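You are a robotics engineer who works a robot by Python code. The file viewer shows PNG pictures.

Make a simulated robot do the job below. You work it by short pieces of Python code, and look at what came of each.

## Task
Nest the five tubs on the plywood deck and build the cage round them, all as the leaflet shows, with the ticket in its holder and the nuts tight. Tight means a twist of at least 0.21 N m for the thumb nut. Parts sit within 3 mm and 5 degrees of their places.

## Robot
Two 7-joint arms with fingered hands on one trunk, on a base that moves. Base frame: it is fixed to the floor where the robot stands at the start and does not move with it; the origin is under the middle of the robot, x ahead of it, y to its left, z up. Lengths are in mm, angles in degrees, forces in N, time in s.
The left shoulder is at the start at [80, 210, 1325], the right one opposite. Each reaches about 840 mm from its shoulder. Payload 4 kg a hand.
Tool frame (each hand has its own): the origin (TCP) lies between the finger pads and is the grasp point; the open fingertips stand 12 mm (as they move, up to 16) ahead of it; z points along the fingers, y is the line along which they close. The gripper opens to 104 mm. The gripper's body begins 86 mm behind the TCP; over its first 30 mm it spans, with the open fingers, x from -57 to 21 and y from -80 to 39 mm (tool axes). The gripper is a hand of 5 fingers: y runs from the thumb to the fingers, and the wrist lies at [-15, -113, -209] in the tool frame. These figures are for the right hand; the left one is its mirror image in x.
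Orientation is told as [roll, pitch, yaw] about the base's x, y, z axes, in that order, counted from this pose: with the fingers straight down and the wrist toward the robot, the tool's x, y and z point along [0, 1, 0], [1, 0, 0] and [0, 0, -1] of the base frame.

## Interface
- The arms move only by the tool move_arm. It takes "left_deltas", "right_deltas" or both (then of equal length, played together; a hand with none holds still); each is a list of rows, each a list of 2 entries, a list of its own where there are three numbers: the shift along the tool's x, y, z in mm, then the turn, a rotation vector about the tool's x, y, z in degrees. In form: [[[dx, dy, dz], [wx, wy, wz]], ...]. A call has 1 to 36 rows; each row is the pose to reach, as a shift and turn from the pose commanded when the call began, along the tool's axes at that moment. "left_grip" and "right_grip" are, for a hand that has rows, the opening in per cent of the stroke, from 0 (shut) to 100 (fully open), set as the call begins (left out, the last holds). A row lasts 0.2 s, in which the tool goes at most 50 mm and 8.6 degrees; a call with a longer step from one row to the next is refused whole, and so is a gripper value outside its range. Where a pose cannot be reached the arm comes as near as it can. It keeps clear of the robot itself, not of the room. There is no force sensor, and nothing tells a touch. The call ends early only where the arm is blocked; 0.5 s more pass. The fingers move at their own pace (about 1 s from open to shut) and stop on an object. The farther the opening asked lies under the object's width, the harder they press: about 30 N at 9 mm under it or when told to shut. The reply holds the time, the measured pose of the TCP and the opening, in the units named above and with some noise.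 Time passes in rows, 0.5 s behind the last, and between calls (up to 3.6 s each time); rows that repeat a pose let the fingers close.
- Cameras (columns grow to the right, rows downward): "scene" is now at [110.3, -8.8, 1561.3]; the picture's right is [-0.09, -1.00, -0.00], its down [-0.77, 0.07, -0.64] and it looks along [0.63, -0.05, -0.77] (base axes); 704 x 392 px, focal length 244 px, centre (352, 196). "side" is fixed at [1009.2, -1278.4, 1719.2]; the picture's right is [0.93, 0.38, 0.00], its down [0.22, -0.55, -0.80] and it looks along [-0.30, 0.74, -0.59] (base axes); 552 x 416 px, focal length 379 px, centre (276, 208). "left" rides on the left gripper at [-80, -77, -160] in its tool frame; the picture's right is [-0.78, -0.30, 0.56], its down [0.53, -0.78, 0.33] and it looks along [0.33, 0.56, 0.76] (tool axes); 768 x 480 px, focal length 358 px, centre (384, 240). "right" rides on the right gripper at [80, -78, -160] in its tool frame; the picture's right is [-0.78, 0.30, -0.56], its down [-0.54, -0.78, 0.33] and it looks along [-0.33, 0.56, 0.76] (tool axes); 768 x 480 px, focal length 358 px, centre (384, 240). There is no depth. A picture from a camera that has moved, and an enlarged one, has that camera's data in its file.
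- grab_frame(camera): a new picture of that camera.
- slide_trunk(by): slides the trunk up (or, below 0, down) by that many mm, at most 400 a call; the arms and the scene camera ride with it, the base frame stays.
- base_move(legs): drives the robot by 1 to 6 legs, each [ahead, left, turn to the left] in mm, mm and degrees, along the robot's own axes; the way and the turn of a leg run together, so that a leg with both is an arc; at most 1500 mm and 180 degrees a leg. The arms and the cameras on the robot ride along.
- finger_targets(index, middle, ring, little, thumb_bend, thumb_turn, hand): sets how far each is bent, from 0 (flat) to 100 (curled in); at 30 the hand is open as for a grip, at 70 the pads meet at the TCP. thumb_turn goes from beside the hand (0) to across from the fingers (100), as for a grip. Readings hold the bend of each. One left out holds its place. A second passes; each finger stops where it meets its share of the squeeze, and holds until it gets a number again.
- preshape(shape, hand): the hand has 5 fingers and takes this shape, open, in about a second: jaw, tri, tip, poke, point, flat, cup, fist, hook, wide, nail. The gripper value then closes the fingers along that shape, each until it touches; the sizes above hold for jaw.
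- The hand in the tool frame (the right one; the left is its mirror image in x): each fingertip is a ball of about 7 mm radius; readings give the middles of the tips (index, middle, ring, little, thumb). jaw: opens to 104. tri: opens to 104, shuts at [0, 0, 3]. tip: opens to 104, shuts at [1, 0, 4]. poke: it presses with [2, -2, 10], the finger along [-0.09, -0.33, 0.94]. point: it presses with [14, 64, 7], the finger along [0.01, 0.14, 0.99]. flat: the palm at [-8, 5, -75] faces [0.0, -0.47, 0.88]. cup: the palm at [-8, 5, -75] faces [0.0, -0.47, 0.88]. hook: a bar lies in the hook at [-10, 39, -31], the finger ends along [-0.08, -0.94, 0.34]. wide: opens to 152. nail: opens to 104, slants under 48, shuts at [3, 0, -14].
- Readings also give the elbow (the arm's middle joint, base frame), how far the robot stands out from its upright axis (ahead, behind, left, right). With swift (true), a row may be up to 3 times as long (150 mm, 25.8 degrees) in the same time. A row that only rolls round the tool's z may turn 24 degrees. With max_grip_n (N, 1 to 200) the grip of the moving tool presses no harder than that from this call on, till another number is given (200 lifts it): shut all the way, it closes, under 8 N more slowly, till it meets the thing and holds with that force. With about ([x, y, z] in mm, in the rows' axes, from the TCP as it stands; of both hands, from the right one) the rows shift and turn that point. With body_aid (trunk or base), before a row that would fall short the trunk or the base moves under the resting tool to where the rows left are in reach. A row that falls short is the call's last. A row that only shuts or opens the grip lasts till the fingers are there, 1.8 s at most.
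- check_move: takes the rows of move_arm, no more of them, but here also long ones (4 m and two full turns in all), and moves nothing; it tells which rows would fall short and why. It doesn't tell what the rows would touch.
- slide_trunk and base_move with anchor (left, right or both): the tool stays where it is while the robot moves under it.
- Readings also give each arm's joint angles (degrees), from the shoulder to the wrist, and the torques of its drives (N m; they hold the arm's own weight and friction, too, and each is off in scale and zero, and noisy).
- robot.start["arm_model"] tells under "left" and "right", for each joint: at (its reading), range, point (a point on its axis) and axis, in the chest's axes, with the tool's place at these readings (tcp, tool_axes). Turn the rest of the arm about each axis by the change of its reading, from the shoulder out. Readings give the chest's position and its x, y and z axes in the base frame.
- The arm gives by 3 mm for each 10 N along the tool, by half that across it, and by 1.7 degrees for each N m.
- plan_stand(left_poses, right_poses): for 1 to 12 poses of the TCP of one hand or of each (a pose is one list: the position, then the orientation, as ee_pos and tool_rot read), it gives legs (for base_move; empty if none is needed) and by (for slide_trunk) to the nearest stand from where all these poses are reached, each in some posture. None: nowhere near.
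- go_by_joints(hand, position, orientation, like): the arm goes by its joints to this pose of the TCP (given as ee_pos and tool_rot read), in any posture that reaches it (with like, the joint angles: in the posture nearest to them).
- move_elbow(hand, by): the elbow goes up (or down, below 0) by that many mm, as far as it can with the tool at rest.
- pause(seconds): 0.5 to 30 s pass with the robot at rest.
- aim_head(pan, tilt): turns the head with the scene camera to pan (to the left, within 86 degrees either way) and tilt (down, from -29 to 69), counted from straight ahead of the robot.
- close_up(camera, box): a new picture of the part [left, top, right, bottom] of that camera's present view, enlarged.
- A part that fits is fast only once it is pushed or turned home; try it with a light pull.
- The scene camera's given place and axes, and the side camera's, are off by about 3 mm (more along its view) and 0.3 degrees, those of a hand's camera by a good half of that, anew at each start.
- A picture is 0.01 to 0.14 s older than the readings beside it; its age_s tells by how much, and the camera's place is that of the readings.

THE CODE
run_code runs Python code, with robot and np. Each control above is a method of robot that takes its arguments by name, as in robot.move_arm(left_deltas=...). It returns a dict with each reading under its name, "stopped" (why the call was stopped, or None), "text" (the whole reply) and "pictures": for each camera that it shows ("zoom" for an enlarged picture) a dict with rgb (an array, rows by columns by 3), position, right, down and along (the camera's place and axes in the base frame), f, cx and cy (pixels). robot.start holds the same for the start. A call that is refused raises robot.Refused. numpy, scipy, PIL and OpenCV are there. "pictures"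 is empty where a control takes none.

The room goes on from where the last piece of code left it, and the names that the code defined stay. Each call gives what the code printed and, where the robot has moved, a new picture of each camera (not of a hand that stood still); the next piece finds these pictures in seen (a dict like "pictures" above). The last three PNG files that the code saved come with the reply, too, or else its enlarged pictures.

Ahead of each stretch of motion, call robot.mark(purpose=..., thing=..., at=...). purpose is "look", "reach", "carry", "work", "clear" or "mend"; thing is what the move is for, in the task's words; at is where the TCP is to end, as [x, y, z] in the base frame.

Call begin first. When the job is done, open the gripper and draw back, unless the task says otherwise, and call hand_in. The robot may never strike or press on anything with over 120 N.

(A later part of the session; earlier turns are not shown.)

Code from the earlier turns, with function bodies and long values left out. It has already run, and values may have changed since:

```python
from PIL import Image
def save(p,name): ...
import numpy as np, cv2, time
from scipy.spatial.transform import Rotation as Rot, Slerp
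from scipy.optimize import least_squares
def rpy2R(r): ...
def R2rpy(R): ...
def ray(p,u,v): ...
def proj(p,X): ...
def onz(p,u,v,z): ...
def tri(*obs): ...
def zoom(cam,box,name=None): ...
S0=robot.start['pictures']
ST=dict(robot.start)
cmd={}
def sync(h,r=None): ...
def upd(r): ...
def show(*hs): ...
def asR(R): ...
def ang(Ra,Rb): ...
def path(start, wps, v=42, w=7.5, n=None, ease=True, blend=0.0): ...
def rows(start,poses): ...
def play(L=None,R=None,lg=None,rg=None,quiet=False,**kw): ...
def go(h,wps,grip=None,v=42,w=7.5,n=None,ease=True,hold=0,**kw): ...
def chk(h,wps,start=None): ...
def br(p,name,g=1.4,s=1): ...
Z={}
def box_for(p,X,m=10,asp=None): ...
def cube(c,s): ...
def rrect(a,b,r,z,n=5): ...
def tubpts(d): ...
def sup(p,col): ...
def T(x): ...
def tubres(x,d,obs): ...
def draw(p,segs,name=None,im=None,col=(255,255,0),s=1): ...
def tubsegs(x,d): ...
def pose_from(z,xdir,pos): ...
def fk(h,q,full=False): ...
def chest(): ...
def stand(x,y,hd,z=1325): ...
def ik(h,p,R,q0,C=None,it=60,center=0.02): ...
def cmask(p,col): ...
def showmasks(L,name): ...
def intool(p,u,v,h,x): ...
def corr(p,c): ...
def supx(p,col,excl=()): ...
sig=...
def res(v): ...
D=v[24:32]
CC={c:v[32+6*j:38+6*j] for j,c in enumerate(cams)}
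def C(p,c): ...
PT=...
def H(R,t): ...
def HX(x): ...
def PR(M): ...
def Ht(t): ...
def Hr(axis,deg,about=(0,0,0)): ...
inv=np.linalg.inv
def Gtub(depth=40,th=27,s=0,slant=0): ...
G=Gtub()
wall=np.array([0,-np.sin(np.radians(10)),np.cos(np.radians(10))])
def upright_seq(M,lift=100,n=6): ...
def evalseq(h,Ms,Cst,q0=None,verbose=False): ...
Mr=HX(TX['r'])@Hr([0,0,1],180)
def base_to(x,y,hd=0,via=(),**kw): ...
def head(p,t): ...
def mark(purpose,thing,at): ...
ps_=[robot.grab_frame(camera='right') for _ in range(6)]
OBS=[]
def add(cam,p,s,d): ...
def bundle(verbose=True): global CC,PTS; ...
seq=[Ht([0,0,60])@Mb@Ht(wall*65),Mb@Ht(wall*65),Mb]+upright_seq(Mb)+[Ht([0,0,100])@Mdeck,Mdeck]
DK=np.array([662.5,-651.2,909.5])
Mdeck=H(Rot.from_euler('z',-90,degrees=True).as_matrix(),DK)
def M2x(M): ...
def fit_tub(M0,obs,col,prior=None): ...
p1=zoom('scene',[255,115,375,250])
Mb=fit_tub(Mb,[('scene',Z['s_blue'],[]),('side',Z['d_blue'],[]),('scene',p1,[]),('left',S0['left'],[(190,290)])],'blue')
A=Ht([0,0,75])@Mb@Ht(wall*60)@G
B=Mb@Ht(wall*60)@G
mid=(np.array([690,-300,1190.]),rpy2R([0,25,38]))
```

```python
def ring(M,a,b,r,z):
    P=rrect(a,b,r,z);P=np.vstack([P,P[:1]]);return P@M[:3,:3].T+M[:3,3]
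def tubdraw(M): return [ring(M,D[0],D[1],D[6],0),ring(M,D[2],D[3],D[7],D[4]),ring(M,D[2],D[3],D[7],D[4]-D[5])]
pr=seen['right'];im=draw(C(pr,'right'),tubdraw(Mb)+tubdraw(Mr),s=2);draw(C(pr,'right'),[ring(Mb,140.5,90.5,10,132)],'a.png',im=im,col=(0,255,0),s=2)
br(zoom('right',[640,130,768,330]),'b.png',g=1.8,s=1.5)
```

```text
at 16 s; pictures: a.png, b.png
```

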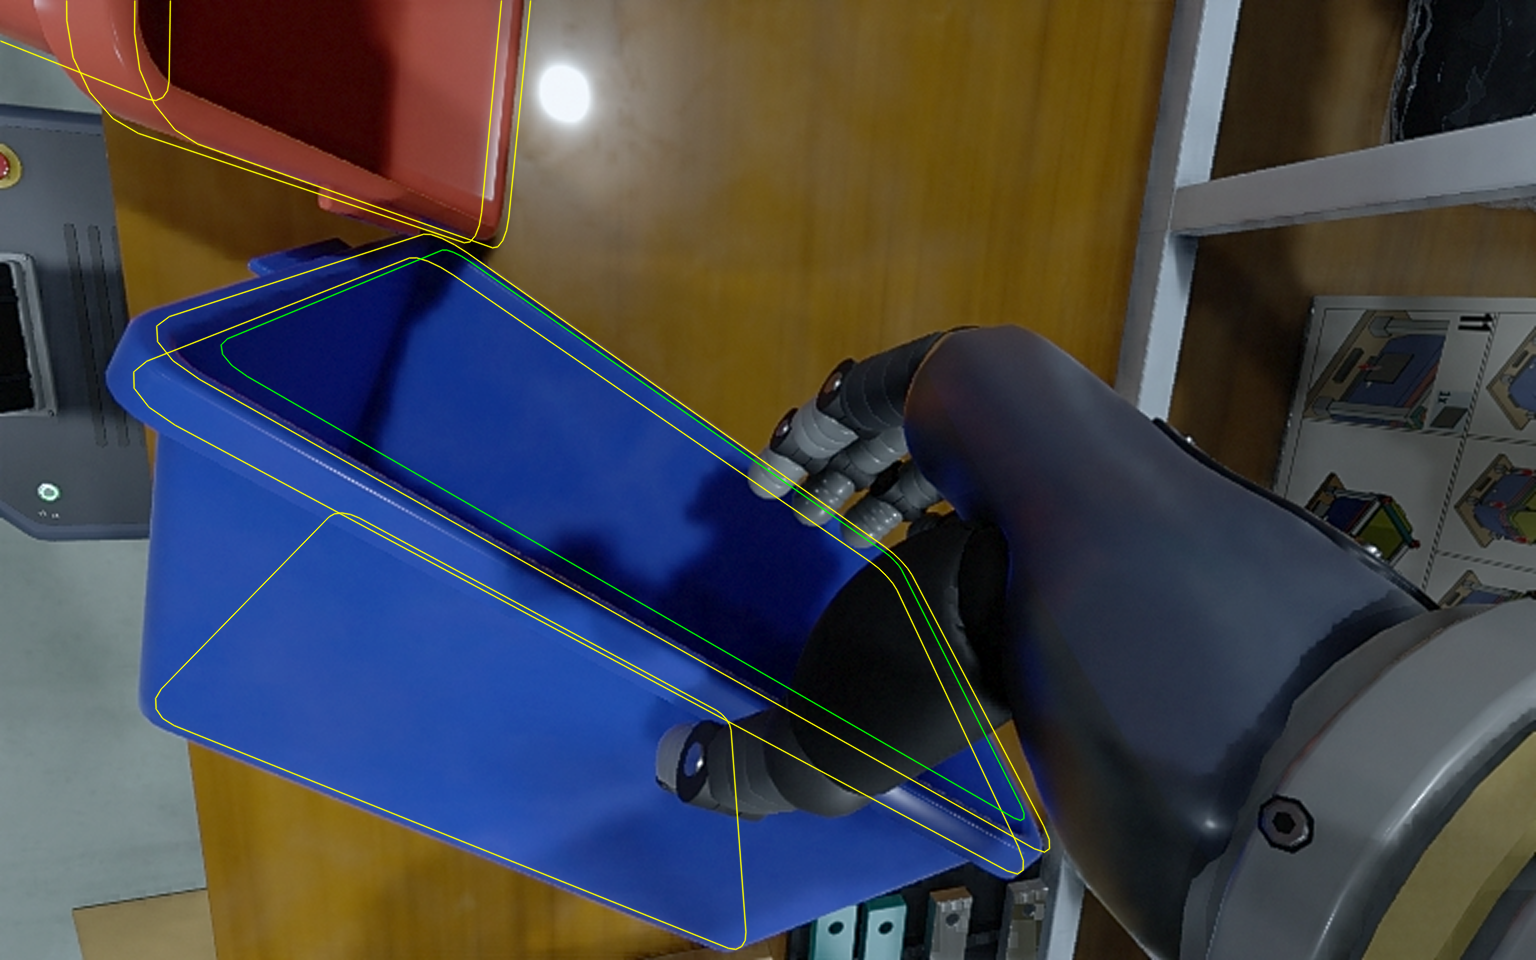

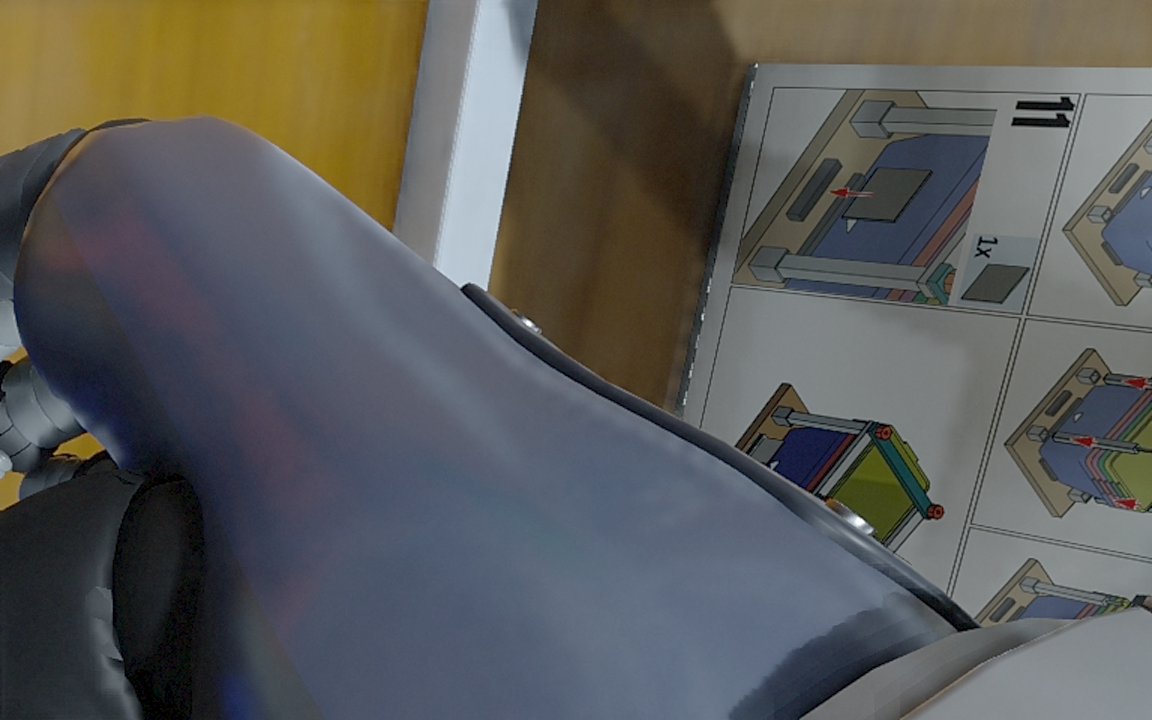

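```python
Z['r_blue']=pr
def cmask(p,col,allc=False):
    a=cv2.GaussianBlur(p['rgb'].astype('float32'),(3,3),0.7);R,G_,B=a[...,0],a[...,1],a[...,2]
    m={'blue':(B>1.45*R+2)&(B>1.75*G_+2),'red':(R>1.8*G_+3)&(R>1.8*B+3)&(B>0.5*G_),'green':(G_>1.7*R+2)&(G_>1.15*B+1),'yellow':(G_>0.88*R)&(G_<1.3*R)&(B<0.35*G_)&(G_>30),'purple':(R>1.4*G_+3)&(B>1.5*G_+3)&(R>0.55*B)}[col]
    m=cv2.morphologyEx(m.astype('uint8'),cv2.MORPH_OPEN,np.ones((3,3),'uint8'))
    k,l,s,c=cv2.connectedComponentsWithStats(m)
    return l==(1+np.argmax(s[1:,4]))
ob=[('scene',Z['s_blue'],[]),('side',Z['d_blue'],[]),('scene',p1,[]),('left',S0['left'],[(190,290)]),('right',pr,[(280,100)])]
oo=[(C(p,c),supx(p,'blue',ex)) for c,p,ex in ob]
f=least_squares(lambda v:np.r_[tubres(v[:6],v[6:],oo),(v[6:]-D)*.2],np.r_[M2x(Mb),D],loss='soft_l1',x_scale=[1,1,1,.01,.01,.01]+[1]*8)
print(f.x[:3],f.x[6:],np.median(abs(f.fun)));
for o in oo: print(np.round(tubres(f.x[:6],f.x[6:],[o]),0).astype(int).tolist())
Mb2=HX(f.x[:6]);print(np.round(Mb2,3).tolist(),(tubpts(f.x[6:])@Mb2[:3,:3].T+Mb2[:3,3])[[np.argmin((tubpts(f.x[6:])@Mb2[:3,:3].T)[:20,2]),20+np.argmin((tubpts(f.x[6:])@Mb2[:3,:3].T)[20:,2])]])
draw(C(pr,'right'),tubsegs(f.x[:6],f.x[6:]),'a.png',s=2)
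br(zoom('right',[40,100,260,260]),'b.png',s=1.5,g=1.6)
```

```text
[ 668.  -265.6  958.4] [116.4  72.  152.7 100.  132.9  17.1  11.   16.9] 1.0637425472741788
[1, 1, 0, 0, 0, -2, 0, 0, 1, 1, 1, 1, 1, 0, 0, 0, 0, 0, -1, -1, 1, 2, 1, 0, -1, 0, 0, 0, 0, 0, 0, 0, 0, 0, 0, 0, 0, -1, -1, -2, -3, -2, -2, -2, -1, 0, 0, 0, 0, 1, 1, 1, 1, 1, 1, 1, 0, 0, 0, 0, 0, 1, 2, 3, 1, 1, 1, 1, 1, 1, 1, 1]
[0, 0, 0, 0, 0, 0, 0, -1, -1, -1, -2, -3, -3, -2, -2, -1, -4, -3, -2, -2, -2, -2, -1, -1, -1, -1, 0, 3, 3, 3, 2, 2, 2, 2, 2, 2, 3, 3, 3, 3, 2, 2, 2, 2, 4, 4, 3, 2, 1, 1, 1, 0, 0, 0, 0, 0, -1, -2, -2, -3, -3, -1, -1, -1, -1, -1, -1, -1, -1, -1, -1, -2]
[1, 0, 0, -1, -2, 1, 3, 3, 3, 3, 2, 2, 2, 2, 2, 1, 1, 1, 1, 3, 3, 2, 1, 1, 1, 1, 2, 2, 2, 1, 1, 1, 1, 1, 0, -2, 0, 0, 0, -1, -1, -1, -1, 0, 0, 0, 0, 0, 0, 1, 1, 1, 1, 1, 1, 1, 0, 0, 0, 0, 1, 1, 2, 0, 0, 0, 0, 0, 0, 0, 0, 0]
[-1, -2, -2, -3, -3, -3, -3, -3, -1, -1, -1, -1, -1, -1, -1, -1, 4, 3, 3, 2, 2, 3, 3, 3, 4, 4, 4, 4, 4, 3, 3, 3, 3, 2, 2, 3, 3, 2, 1, 1, 1, 1, 1, 0, 0, 0, -1, -1, -1, -2, -2]
[2, 1, 1, 1, 0, 0, 0, -1, -2, -2, -2, -3, -3, -4, -2, -3, -3, -3, -3, -3, -4, -3, -3, -2, -2, -1, -1, 0, 0, -2, -2, 0, 3, 3, 3]
[[0.832, 0.146, 0.536, 667.954], [-0.555, 0.205, 0.806, -265.567], [0.008, -0.968, 0.251, 958.372], [0.0, 0.0, 0.0, 1.0]] [[ 590.8 -192.3  887.8]
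 [ 631.6  -76.3  889.7]]
at 16 s; pictures: a.png, b.png
```

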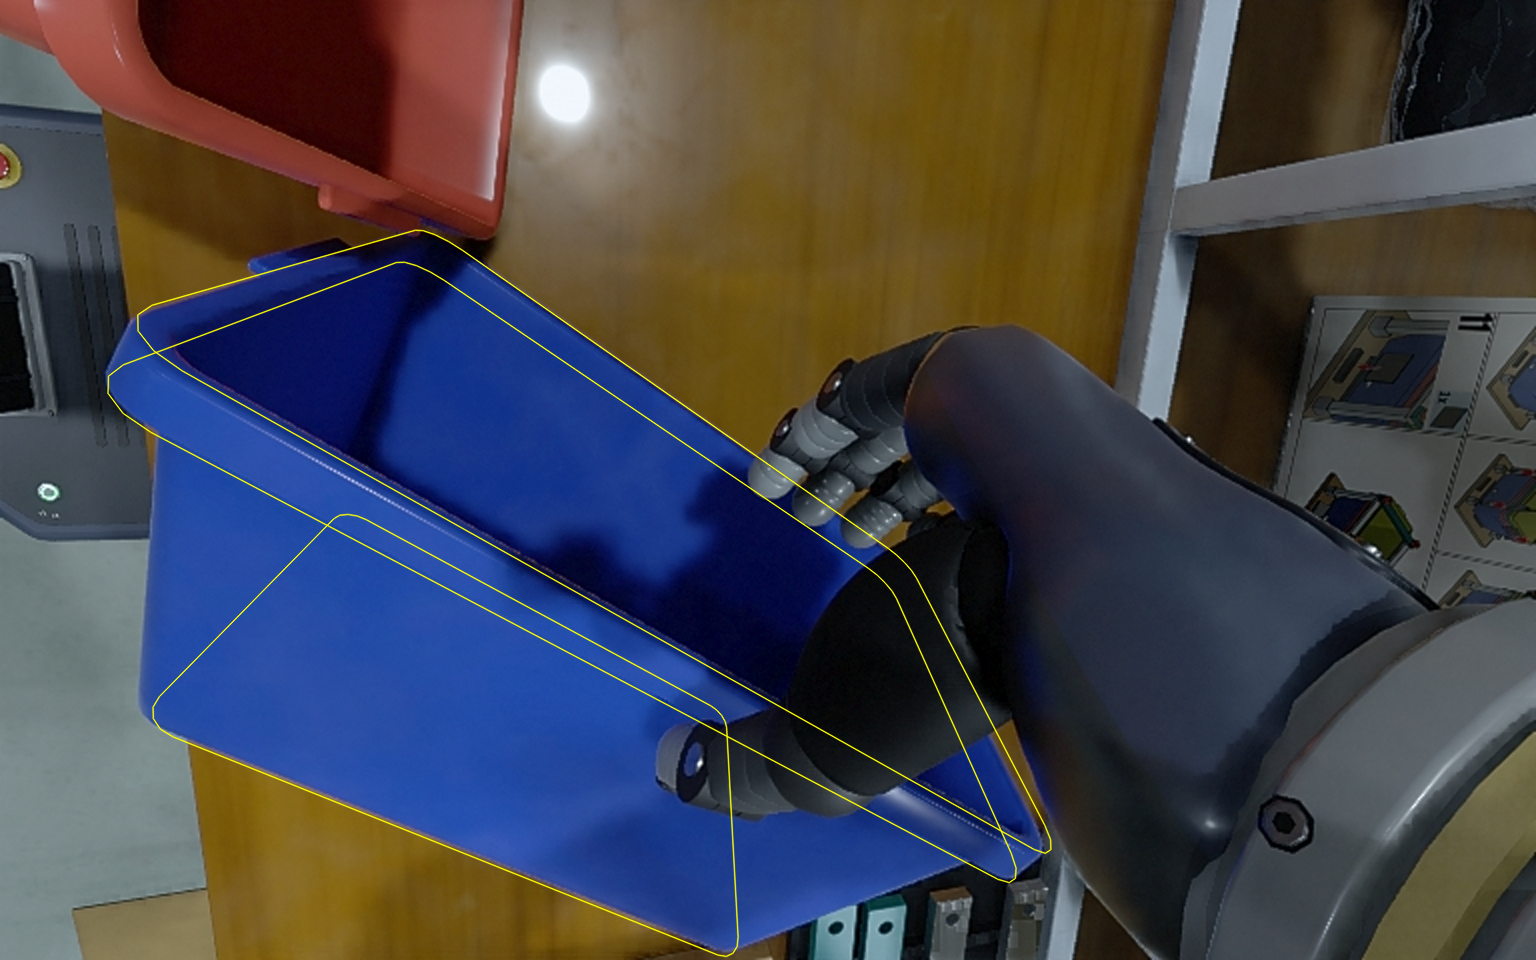

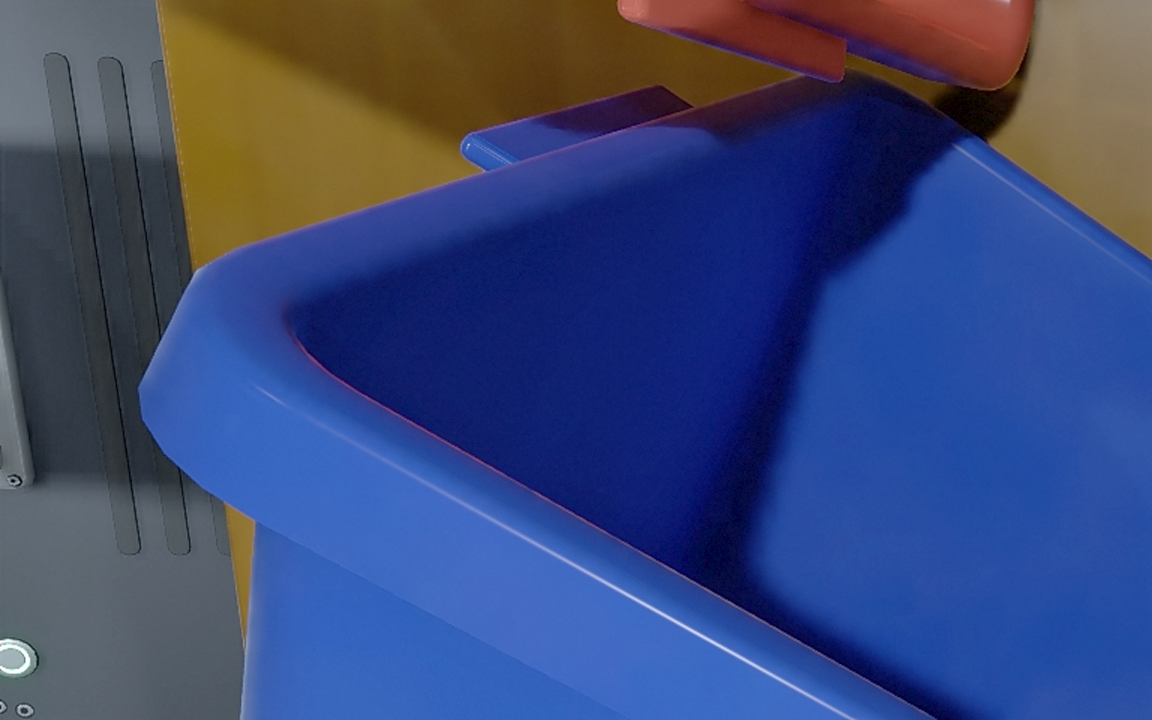

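```python
def tips(h):
    return np.array(ST[h+'_fingertips'])@rpy2R(ST[h+'_tool_rot']).T+ST[h+'_ee_pos']
print(proj(C(pr,'right'),tips('right'))*2, pr['position'], rpy2R(ST['right_tool_rot'])@[80,-78,-160]+ST['right_ee_pos'])
def res2(v):
    cc={c:CC[c]+v[14+6*j:20+6*j] for j,c in enumerate(['scene','side','left','right'])}
    o=[(corr(p,cc[c]),s[1]) for (c,p,ex),s in zip(ob,oo)]
    return np.r_[tubres(v[:6],v[6:14],o),(v[6:14]-D)*[0,0,0,0,0,1,.3,.3],v[14:]/np.tile([1.5,1.5,2,.12,.12,.12],4)*1.5]
f=least_squares(res2,np.r_[M2x(Mb),D,np.zeros(24)],loss='soft_l1',x_scale=[1,1,1,.01,.01,.01]+[1]*8+[1,1,1,.1,.1,.1]*4)
print(f.x[:3],f.x[6:14],np.median(abs(f.fun)),np.round(f.x[14:].reshape(4,6),2).tolist())
v=f.x;cc={c:CC[c]+v[14+6*j:20+6*j] for j,c in enumerate(['scene','side','left','right'])}
draw(corr(pr,cc['right']),tubsegs(f.x[:6],f.x[6:14]),'a.png',s=1.5);draw(corr(p1,cc['scene']),tubsegs(f.x[:6],f.x[6:14]),'b.png',s=2);draw(corr(S0['left'],cc['left']),tubsegs(f.x[:6],f.x[6:14]),'c.png',s=2)
```

```text
[[772.1 483. ]
 [816.3 510.7]
 [859.4 533.3]
 [927.9 542.9]
 [693.9 759. ]] [ 691.4  -86.3 1265.5] [ 691.5  -85.5 1263. ]
[ 668.6 -265.5  955.3] [116.4  71.5 150.7 103.1 133.   13.5  10.4  18.2] 0.40826630497550226 [[0.72, 0.66, 0.7, -0.03, -0.01, -0.11], [-0.37, 0.03, 0.75, -0.07, -0.04, -0.15], [-2.0, 0.17, -0.34, -0.01, -0.04, 0.04], [6.01, 0.71, 0.44, -0.02, -0.04, 0.02]]
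at 16 s; pictures: a.png, b.png, c.png
```

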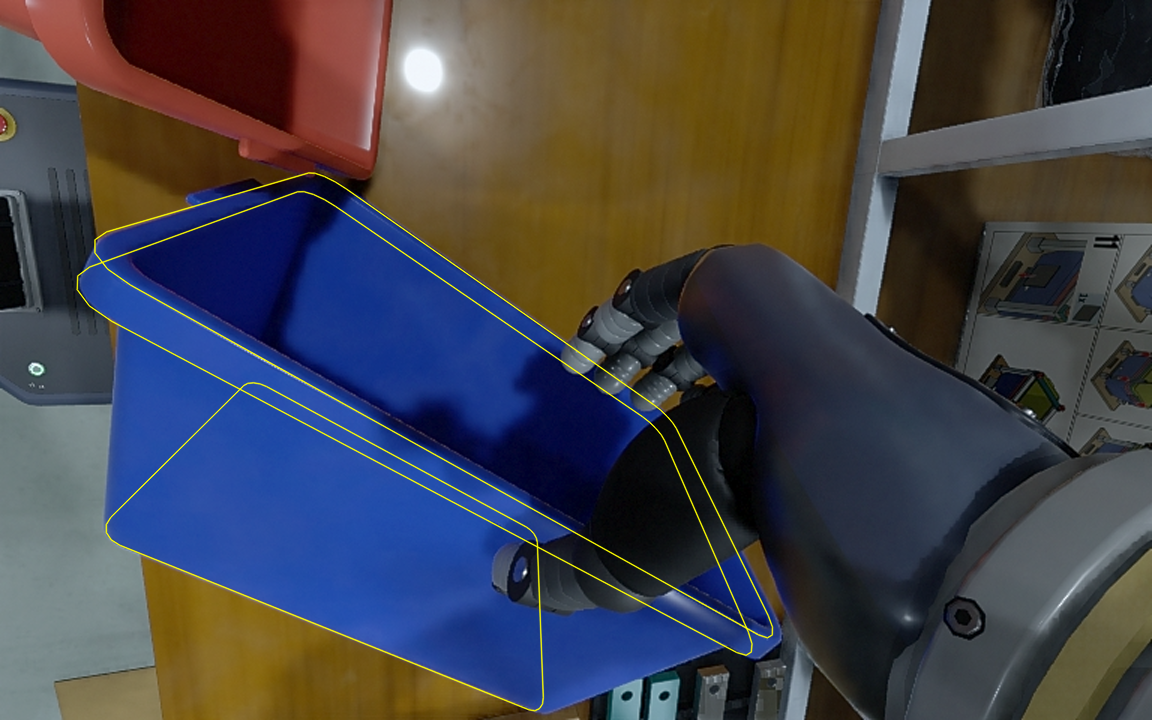

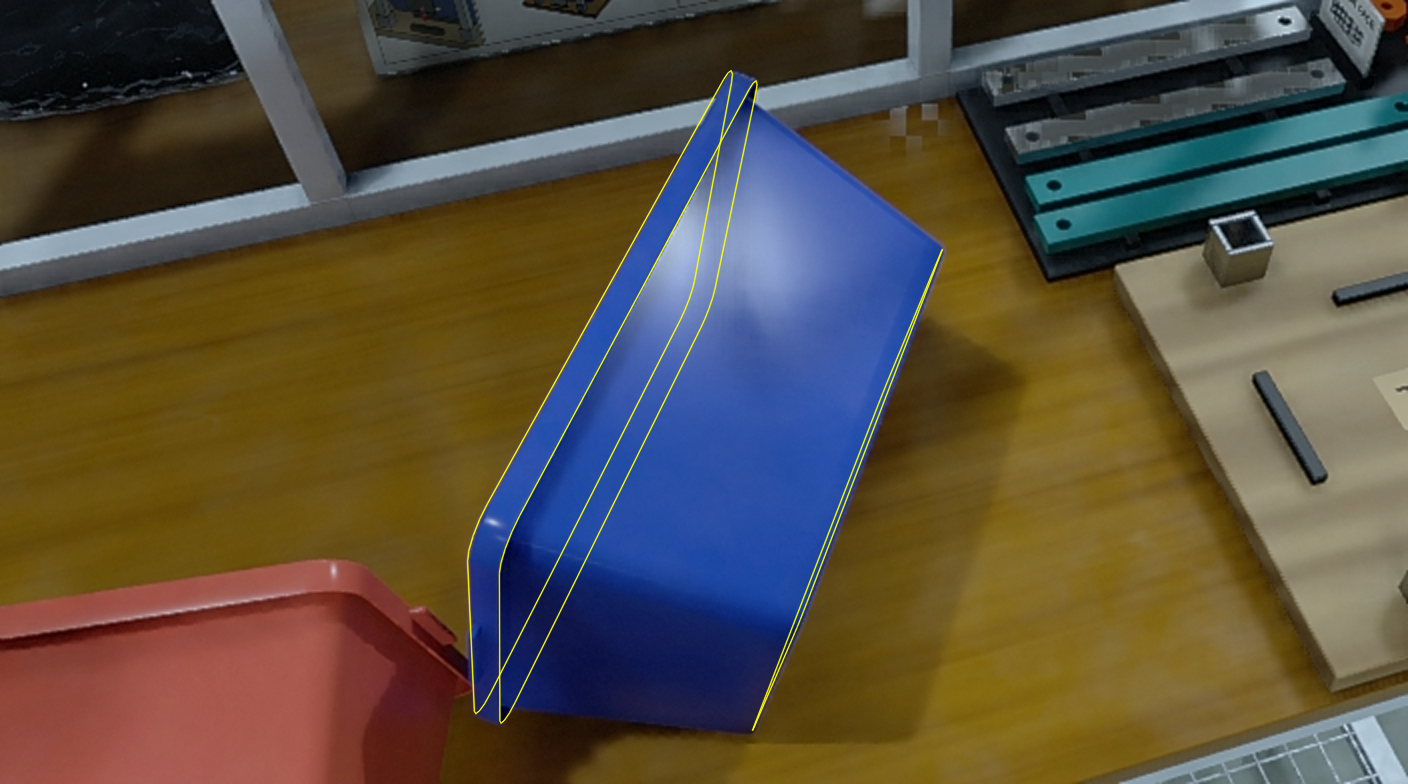

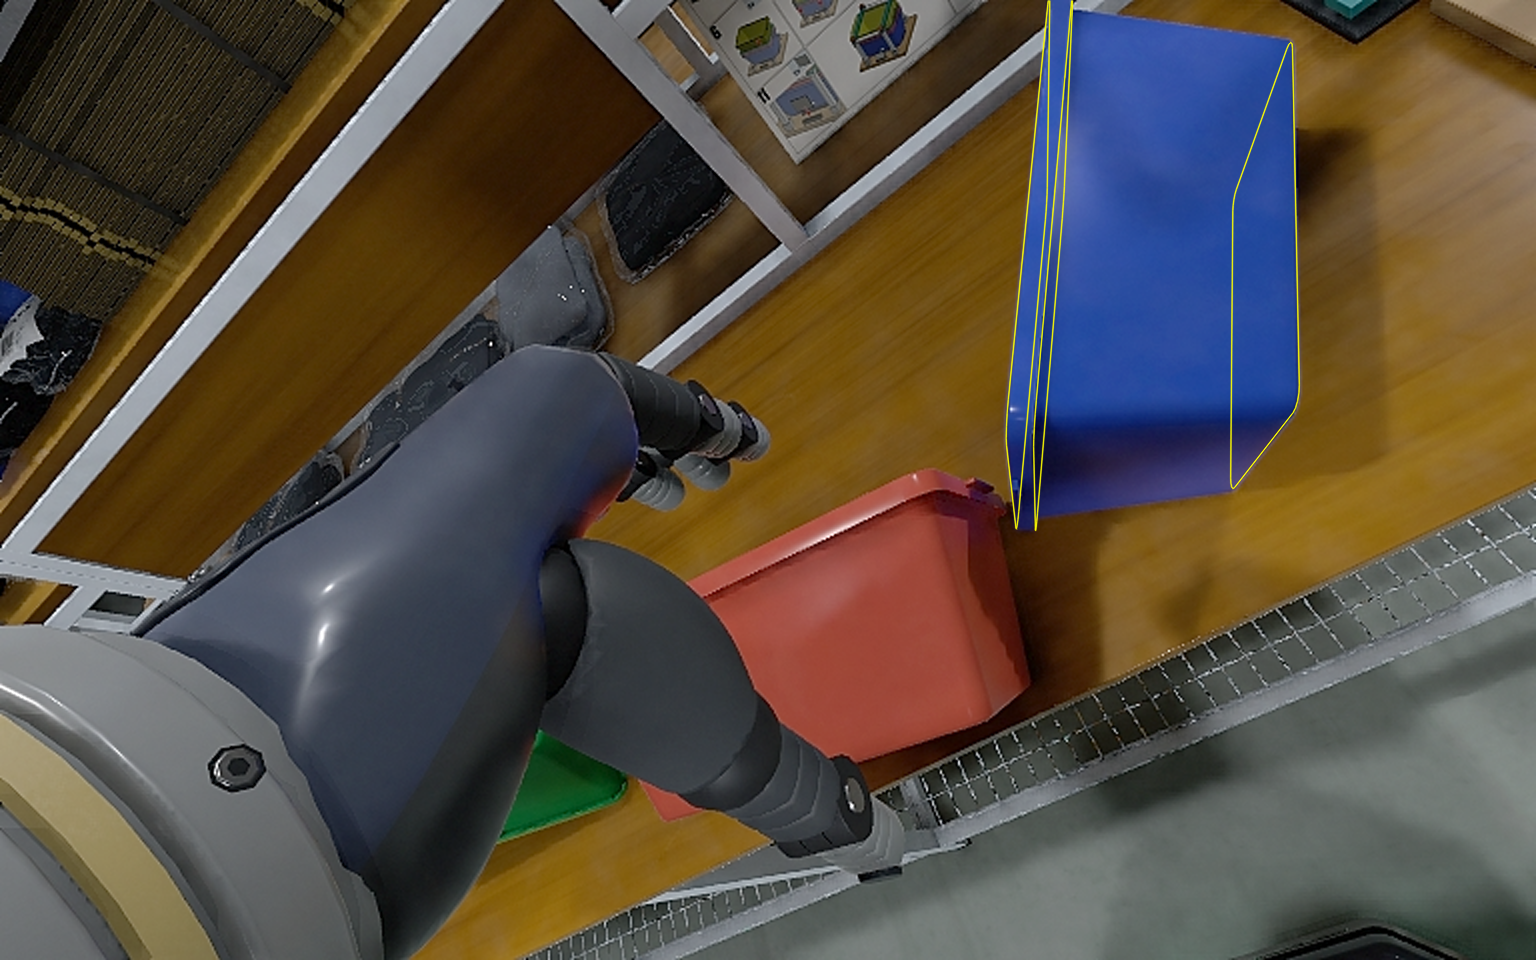

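```python
def circles(p,X,r,im,s,col=(0,255,255)):
    for x in np.atleast_2d(X):
        uv=proj(p,x)*s-.5;rr=r*p['f']*s/((x-p['position'])@p['along'])
        cv2.circle(im,tuple((uv*16).astype(int).tolist()),int(rr*16),col,1,cv2.LINE_AA,4)
    return im
def zoom_at(cam,X,half,full=None):
    p=robot.grab_frame(camera=cam)['pictures'][cam];Hh,W=p['rgb'].shape[:2];X=np.array(X,float)
    uv=proj(p,X);h=max(half*p['f']/((X-p['position'])@p['along']),Hh/12);w=h*W/Hh
    h=min(h,Hh/2);w=min(w,W/2);u=np.clip(uv[0],w,W-w);v=np.clip(uv[1],h,Hh-h)
    return C(zoom(cam,[int(round(u-w)),int(round(v-h)),int(round(u+w)),int(round(v+h))]),cam)
X=tips('right')
for cam,n in(('side','a.png'),('scene','b.png')):
    p=zoom_at(cam,X.mean(0),70);im=draw(p,[],s=2);circles(p,X,7,im,2);Image.fromarray(im).save(n)
p=robot.grab_frame(camera='right')['pictures']['right'];print(p['position'],p['age_s'],pr['age_s'])
draw(C(p,'right'),tubdraw(Mb),'c.png',s=1.5)
```

```text
[ 691.4  -86.3 1265.5] 0.121 0.121
at 16 s; pictures: a.png, b.png, c.png
```

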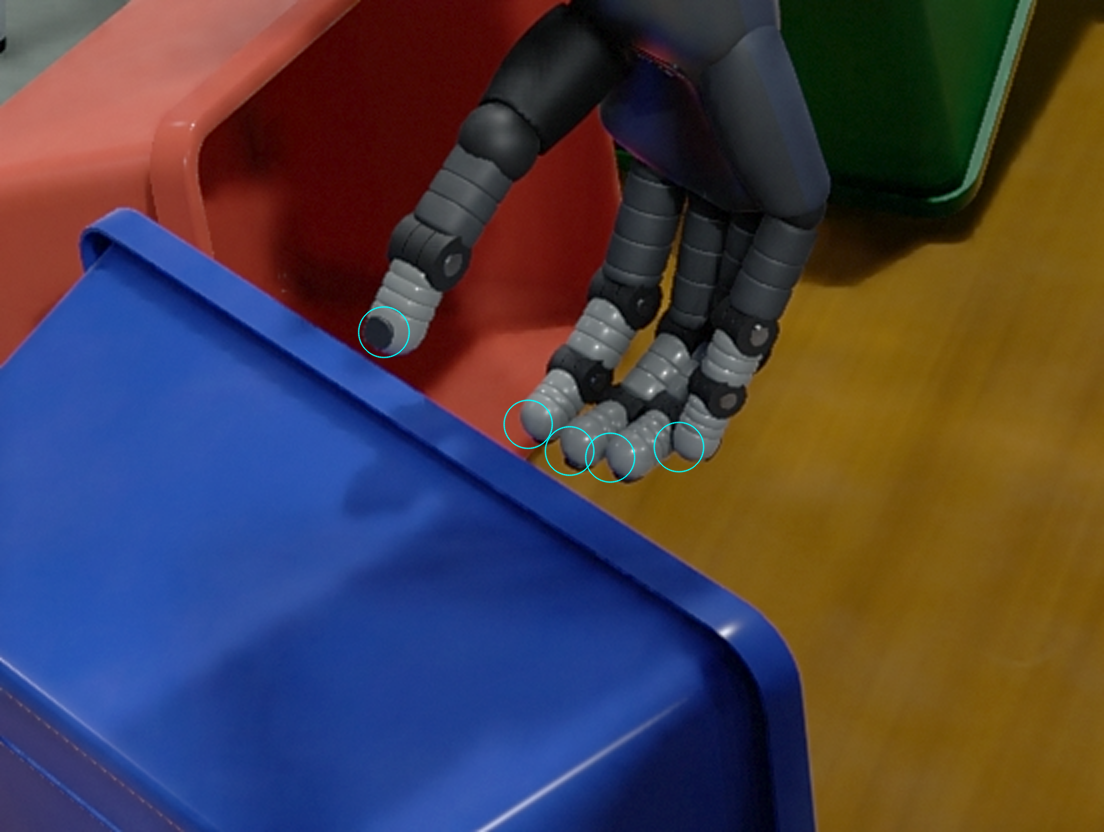

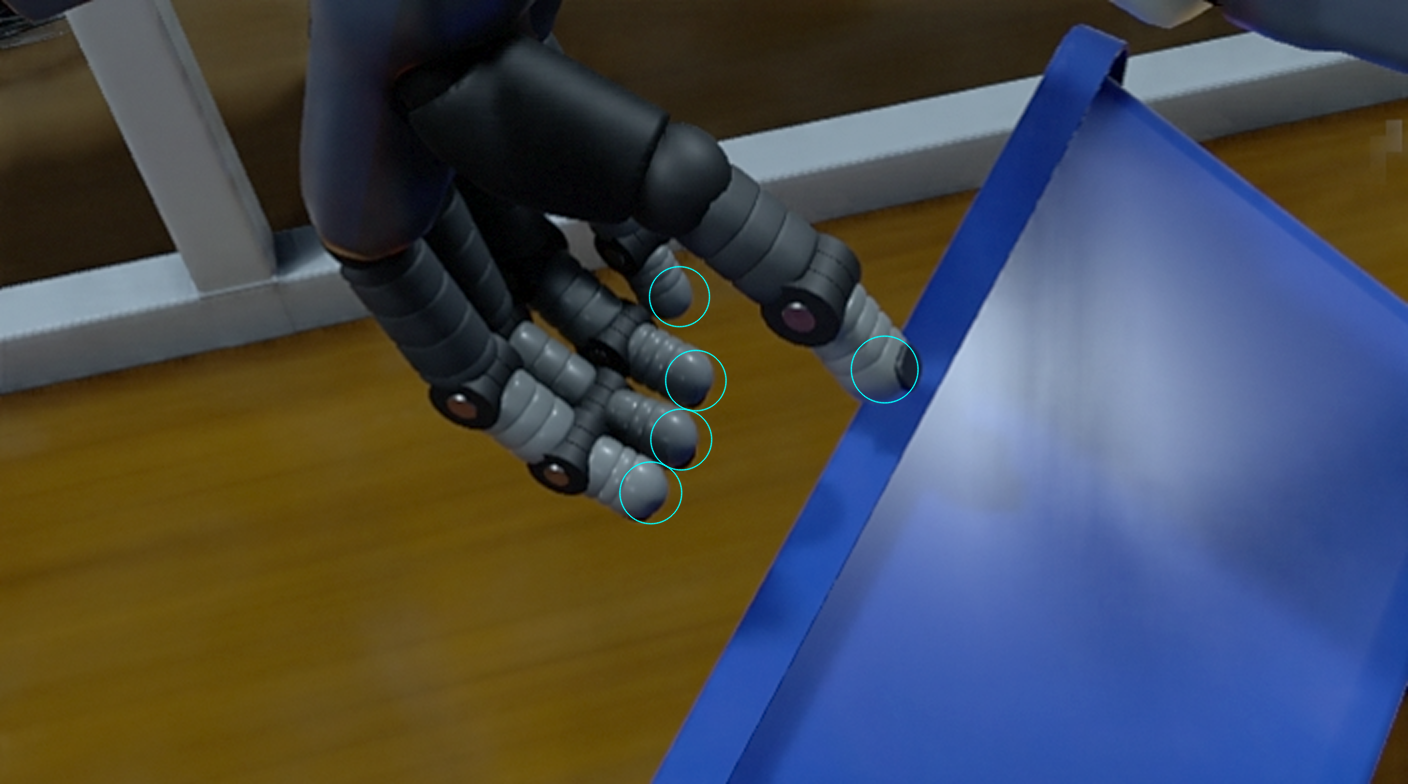

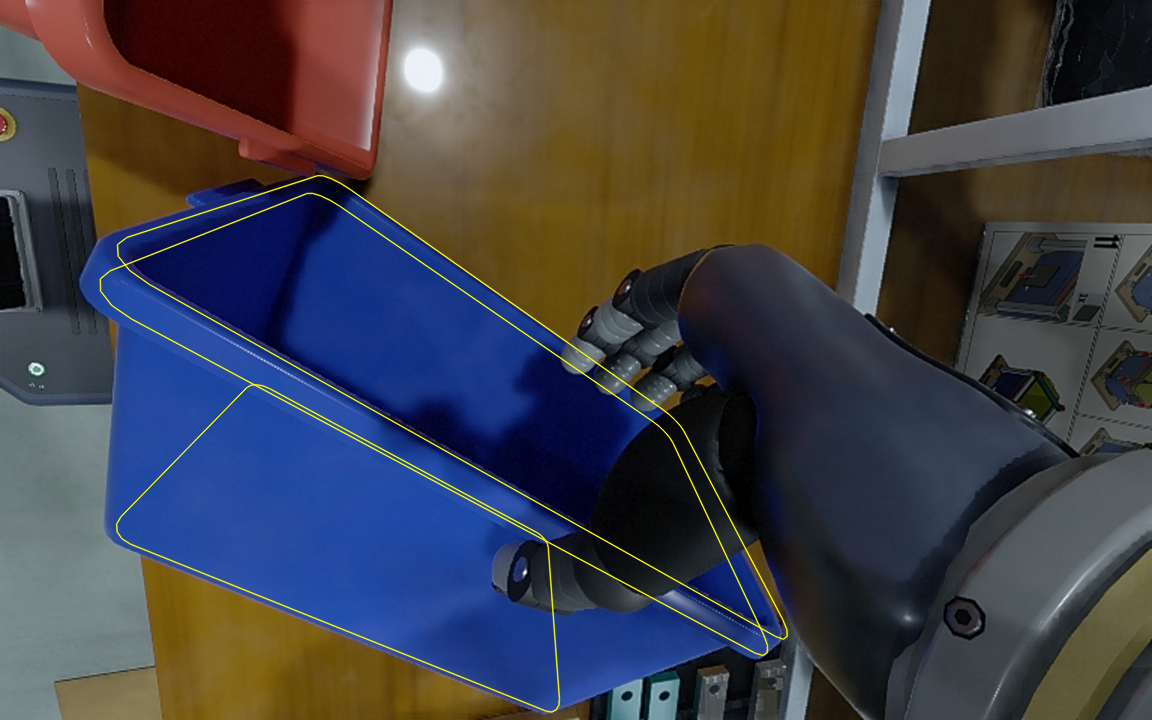

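```python
D=np.array([117,70.5,151,102.5,133,13.5,10,17.])
def Gtub(depth=40,th=27,s=0,slant=0):
    a=np.radians(10+th);z=np.array([0,np.sin(a),-np.cos(a)]);y=np.array([0,np.cos(a),np.sin(a)]);x=np.cross(y,z)
    hz=133-depth;p=np.array([s,-(69.5+0.185*hz),hz]);M=H(np.c_[x,y,z],p-3*z)
    return Hr([0,np.cos(np.radians(10)),np.sin(np.radians(10))],slant,p)@M
G=Gtub()
def tcp(h): return H(cmd[h][1],cmd[h][0])
def tcpm(h): return H(rpy2R(ST[h+'_tool_rot']),ST[h+'_ee_pos'])
def grip(h,g,**kw): return play(**({'L':[cmd[h]],'lg':g} if h=='left' else {'R':[cmd[h]],'rg':g}),**kw)
go('right',[PR(Mb@G)],v=22)
grip('right',0)
print(ST['right_bend'],ST['right_fingertips'],ST['right_joint torques'])
br(zoom_at('side',cmd['right'][0],110),'a.png',s=1.6,g=1.3);br(zoom_at('scene',cmd['right'][0],70),'b.png',s=1.6,g=1.3)
```

```text
right pos [706.6, -207.5, 1068.1] rot [0.0, 38.4, 56.3] w 69.2 | cmd [ 708.8 -206.9 1067.6] [ 0.1 38.6 56.2] q [4.4, 79.2, -73.0, 50.8, 70.4, -97.2, -12.7] elbow [537.1, -401.4, 1261.5]
right pos [706.9, -207.9, 1068.2] rot [0.1, 38.9, 56.5] w 0.1 | cmd [ 708.8 -206.9 1067.6] [ 0.1 38.6 56.2] q [3.9, 79.3, -73.1, 50.0, 70.5, -97.4, -13.2] elbow [537.1, -401.4, 1267.8]
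[71.0, 71.0, 70.0, 68.0, 70.0, 100.0] [[4.6, 3.7, 2.7], [-10.2, 4.6, 2.6], [-28.4, 5.0, 1.5], [-42.3, 13.0, -11.9], [-0.2, -7.9, 2.8]] [0.0, 12.6, 5.48, 2.06, 0.21, 0.29, 0.04]
at 21 s; pictures: scene, right, side, a.png, b.png
```

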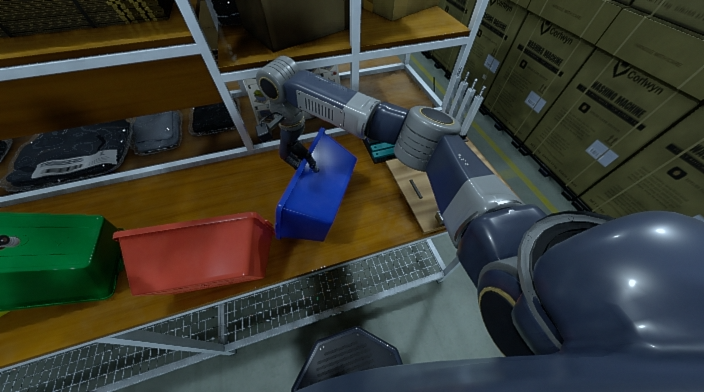

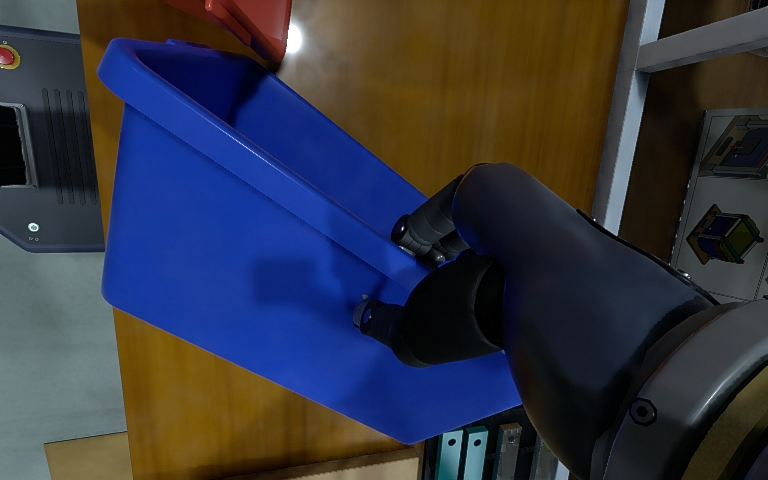

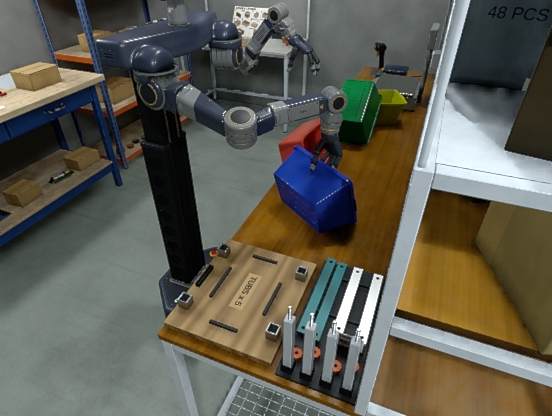

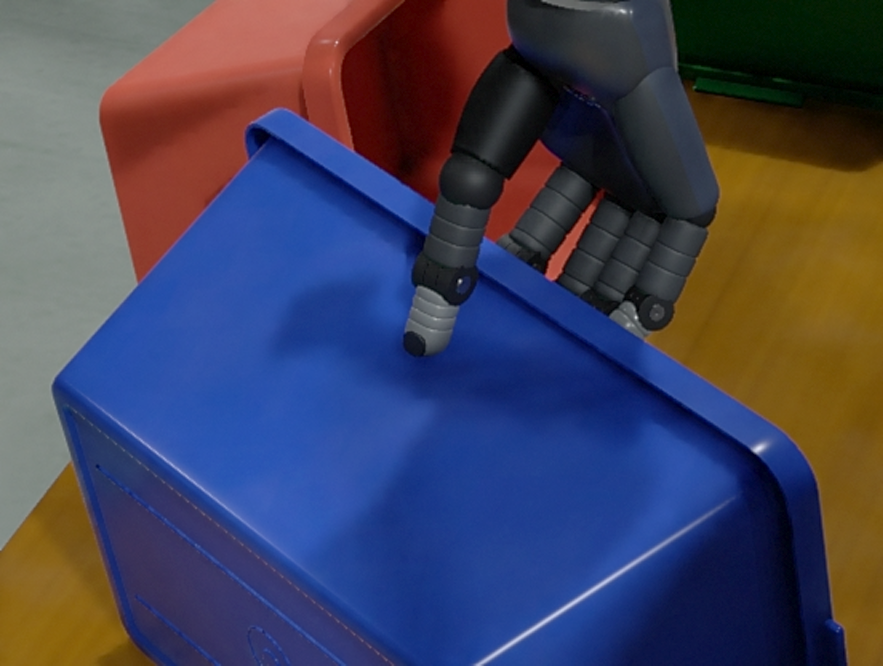

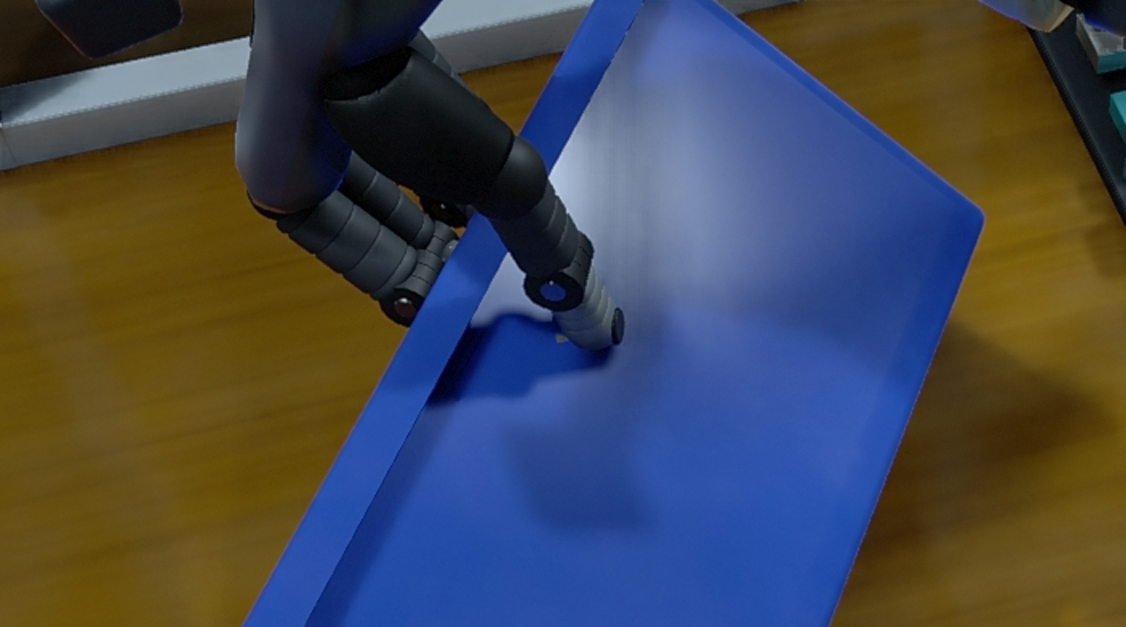

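```python
def nudge(h,k=1.0):
    # bring my record of the commanded pose toward the reading (free air only)
    p,R=cmd[h];pm=np.array(ST[h+'_ee_pos']);Rm=rpy2R(ST[h+'_tool_rot'])
    cmd[h]=(p+k*(pm-p),R@Rot.from_rotvec(k*Rot.from_matrix(R.T@Rm).as_rotvec()).as_matrix())
cmd['right']=(cmd['right'][0]+np.array([-2,-.5,0]),cmd['right'][1])
def Mup(x,y,z,yaw): return H(Rot.from_euler('z',yaw-90,degrees=True).as_matrix(),[x,y,z])
us=upright_seq(Mb)
wp=[PR(m@G) for m in us[:4]]+[PR(Mup(655,-400,1010,42)@Hr([1,0,0],-8)@G),PR(Mup(662,-540,1015,14)@G),PR(Mup(662.5,-651,1000,0)@G)]
mark('carry','blue tub',(Mdeck@G)[:3,3])
go('right',wp,v=30,w=5.5)
print(ST['right_bend'],ST['right_fingertips'],ST['right_joint torques'])
```

```text
right pos [574.2, -650.6, 1094.0] rot [0.1, -36.8, 0.0] w 0.1 | cmd [ 574.  -651.  1095.4] [  0. -37.  -0.] q [87.8, 18.6, -21.8, 101.0, 70.3, -75.8, -54.5] elbow [244.8, -436.9, 1038.2]
[70.0, 71.0, 72.0, 70.0, 70.0, 100.0] [[4.9, 6.3, 3.7], [-11.9, 3.0, 2.9], [-26.9, 0.3, -0.7], [-41.4, 10.1, -13.2], [0.9, -6.5, 2.5]] [0.28, 6.63, 2.07, 7.3, 1.75, 0.98, -0.06]
at 26 s; pictures: scene, right, side
```

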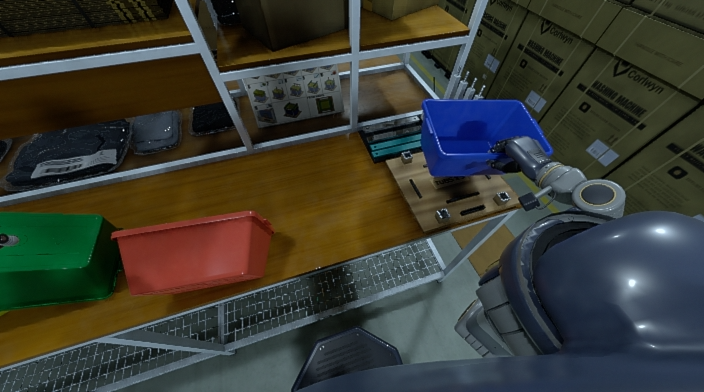

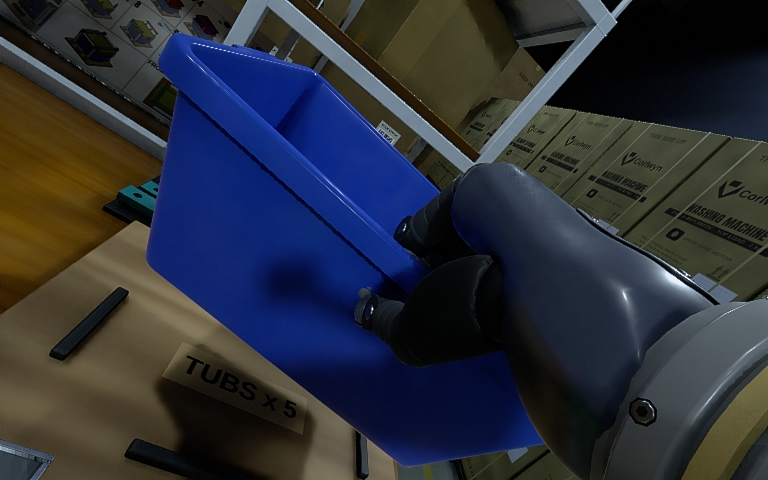

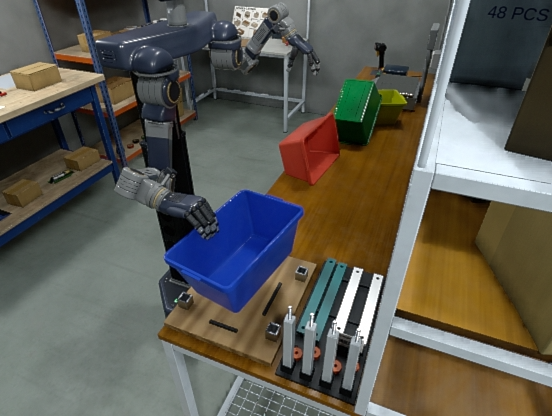

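```python
def raw_at(cam,X,half):
    p=robot.grab_frame(camera=cam)['pictures'][cam];Hh,W=p['rgb'].shape[:2];X=np.array(X,float)
    uv=proj(p,X);h=max(half*p['f']/((X-p['position'])@p['along']),Hh/12);w=h*W/Hh
    h=min(h,Hh/2);w=min(w,W/2);u=np.clip(uv[0],w,W-w);v=np.clip(uv[1],h,Hh-h)
    return zoom(cam,[int(round(u-w)),int(round(v-h)),int(round(u+w)),int(round(v+h))])
def fit_tub2(M0,obs,col,freeD=False):
    oo=[(C(p,c),supx(p,col,ex)) for c,p,ex in obs];x0=M2x(M0);n=len(oo)
    def res(v):
        d=D+v[6:14]*freeD
        o=[(corr(p,np.r_[v[14+3*i:17+3*i],0,0,0]),s) for i,(p,s) in enumerate(oo)]
        return np.r_[tubres(v[:6],d,o),(v[:6]-x0)*np.array([.01,.01,.01,1,1,1]),v[6:14]*.3,v[14:]*2]
    f=least_squares(res,np.r_[x0,np.zeros(8+3*n)],loss='soft_l1',x_scale=[1,1,1,.01,.01,.01]+[1]*(8+3*n))
    M=HX(f.x[:6]);print('fit',col,M[:3,3],'euler',Rot.from_matrix(M[:3,:3]@Mdeck[:3,:3].T).as_euler('xyz',degrees=True),'median',np.median(abs(f.fun)).round(2),'camshift',f.x[14:], (D+f.x[6:14]) if freeD else '');return M
M0=tcp('right')@inv(G);c=M0[:3,3]+[0,0,60]
a=raw_at('scene',c,160);b=raw_at('side',c,190);e=seen['right']
ob=[('scene',a,[(10,85)]),('side',b,[(190,260)]),('right',e,[(280,80)])]
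Mh=fit_tub2(M0,ob,'blue',True);Mh=fit_tub2(M0,ob,'blue')
draw(C(a,'scene'),tubdraw(Mh),'a.png',s=1.6);draw(C(b,'side'),tubdraw(Mh),'b.png',s=1.8);draw(C(e,'right'),tubdraw(Mh),'c.png',s=1.5)
```

```text
fit blue [ 672.2 -663.1 1007.4] euler [  4.3  -5.1 -12.7] median 0.31 camshift [ 0.4 -0.3 -0.1  0.1 -0.4 -0.  -0.7  0.5 -0. ] [119.5  70.1 152.9 103.1 132.   12.2  11.9  22.7]
fit blue [ 672.  -663.3 1006.7] euler [  4.4  -5.  -12.6] median 0.36 camshift [ 0.7 -0.4 -0.1  0.4 -0.4  0.  -0.8  0.9 -0.1]
at 26 s; pictures: a.png, b.png, c.png
```

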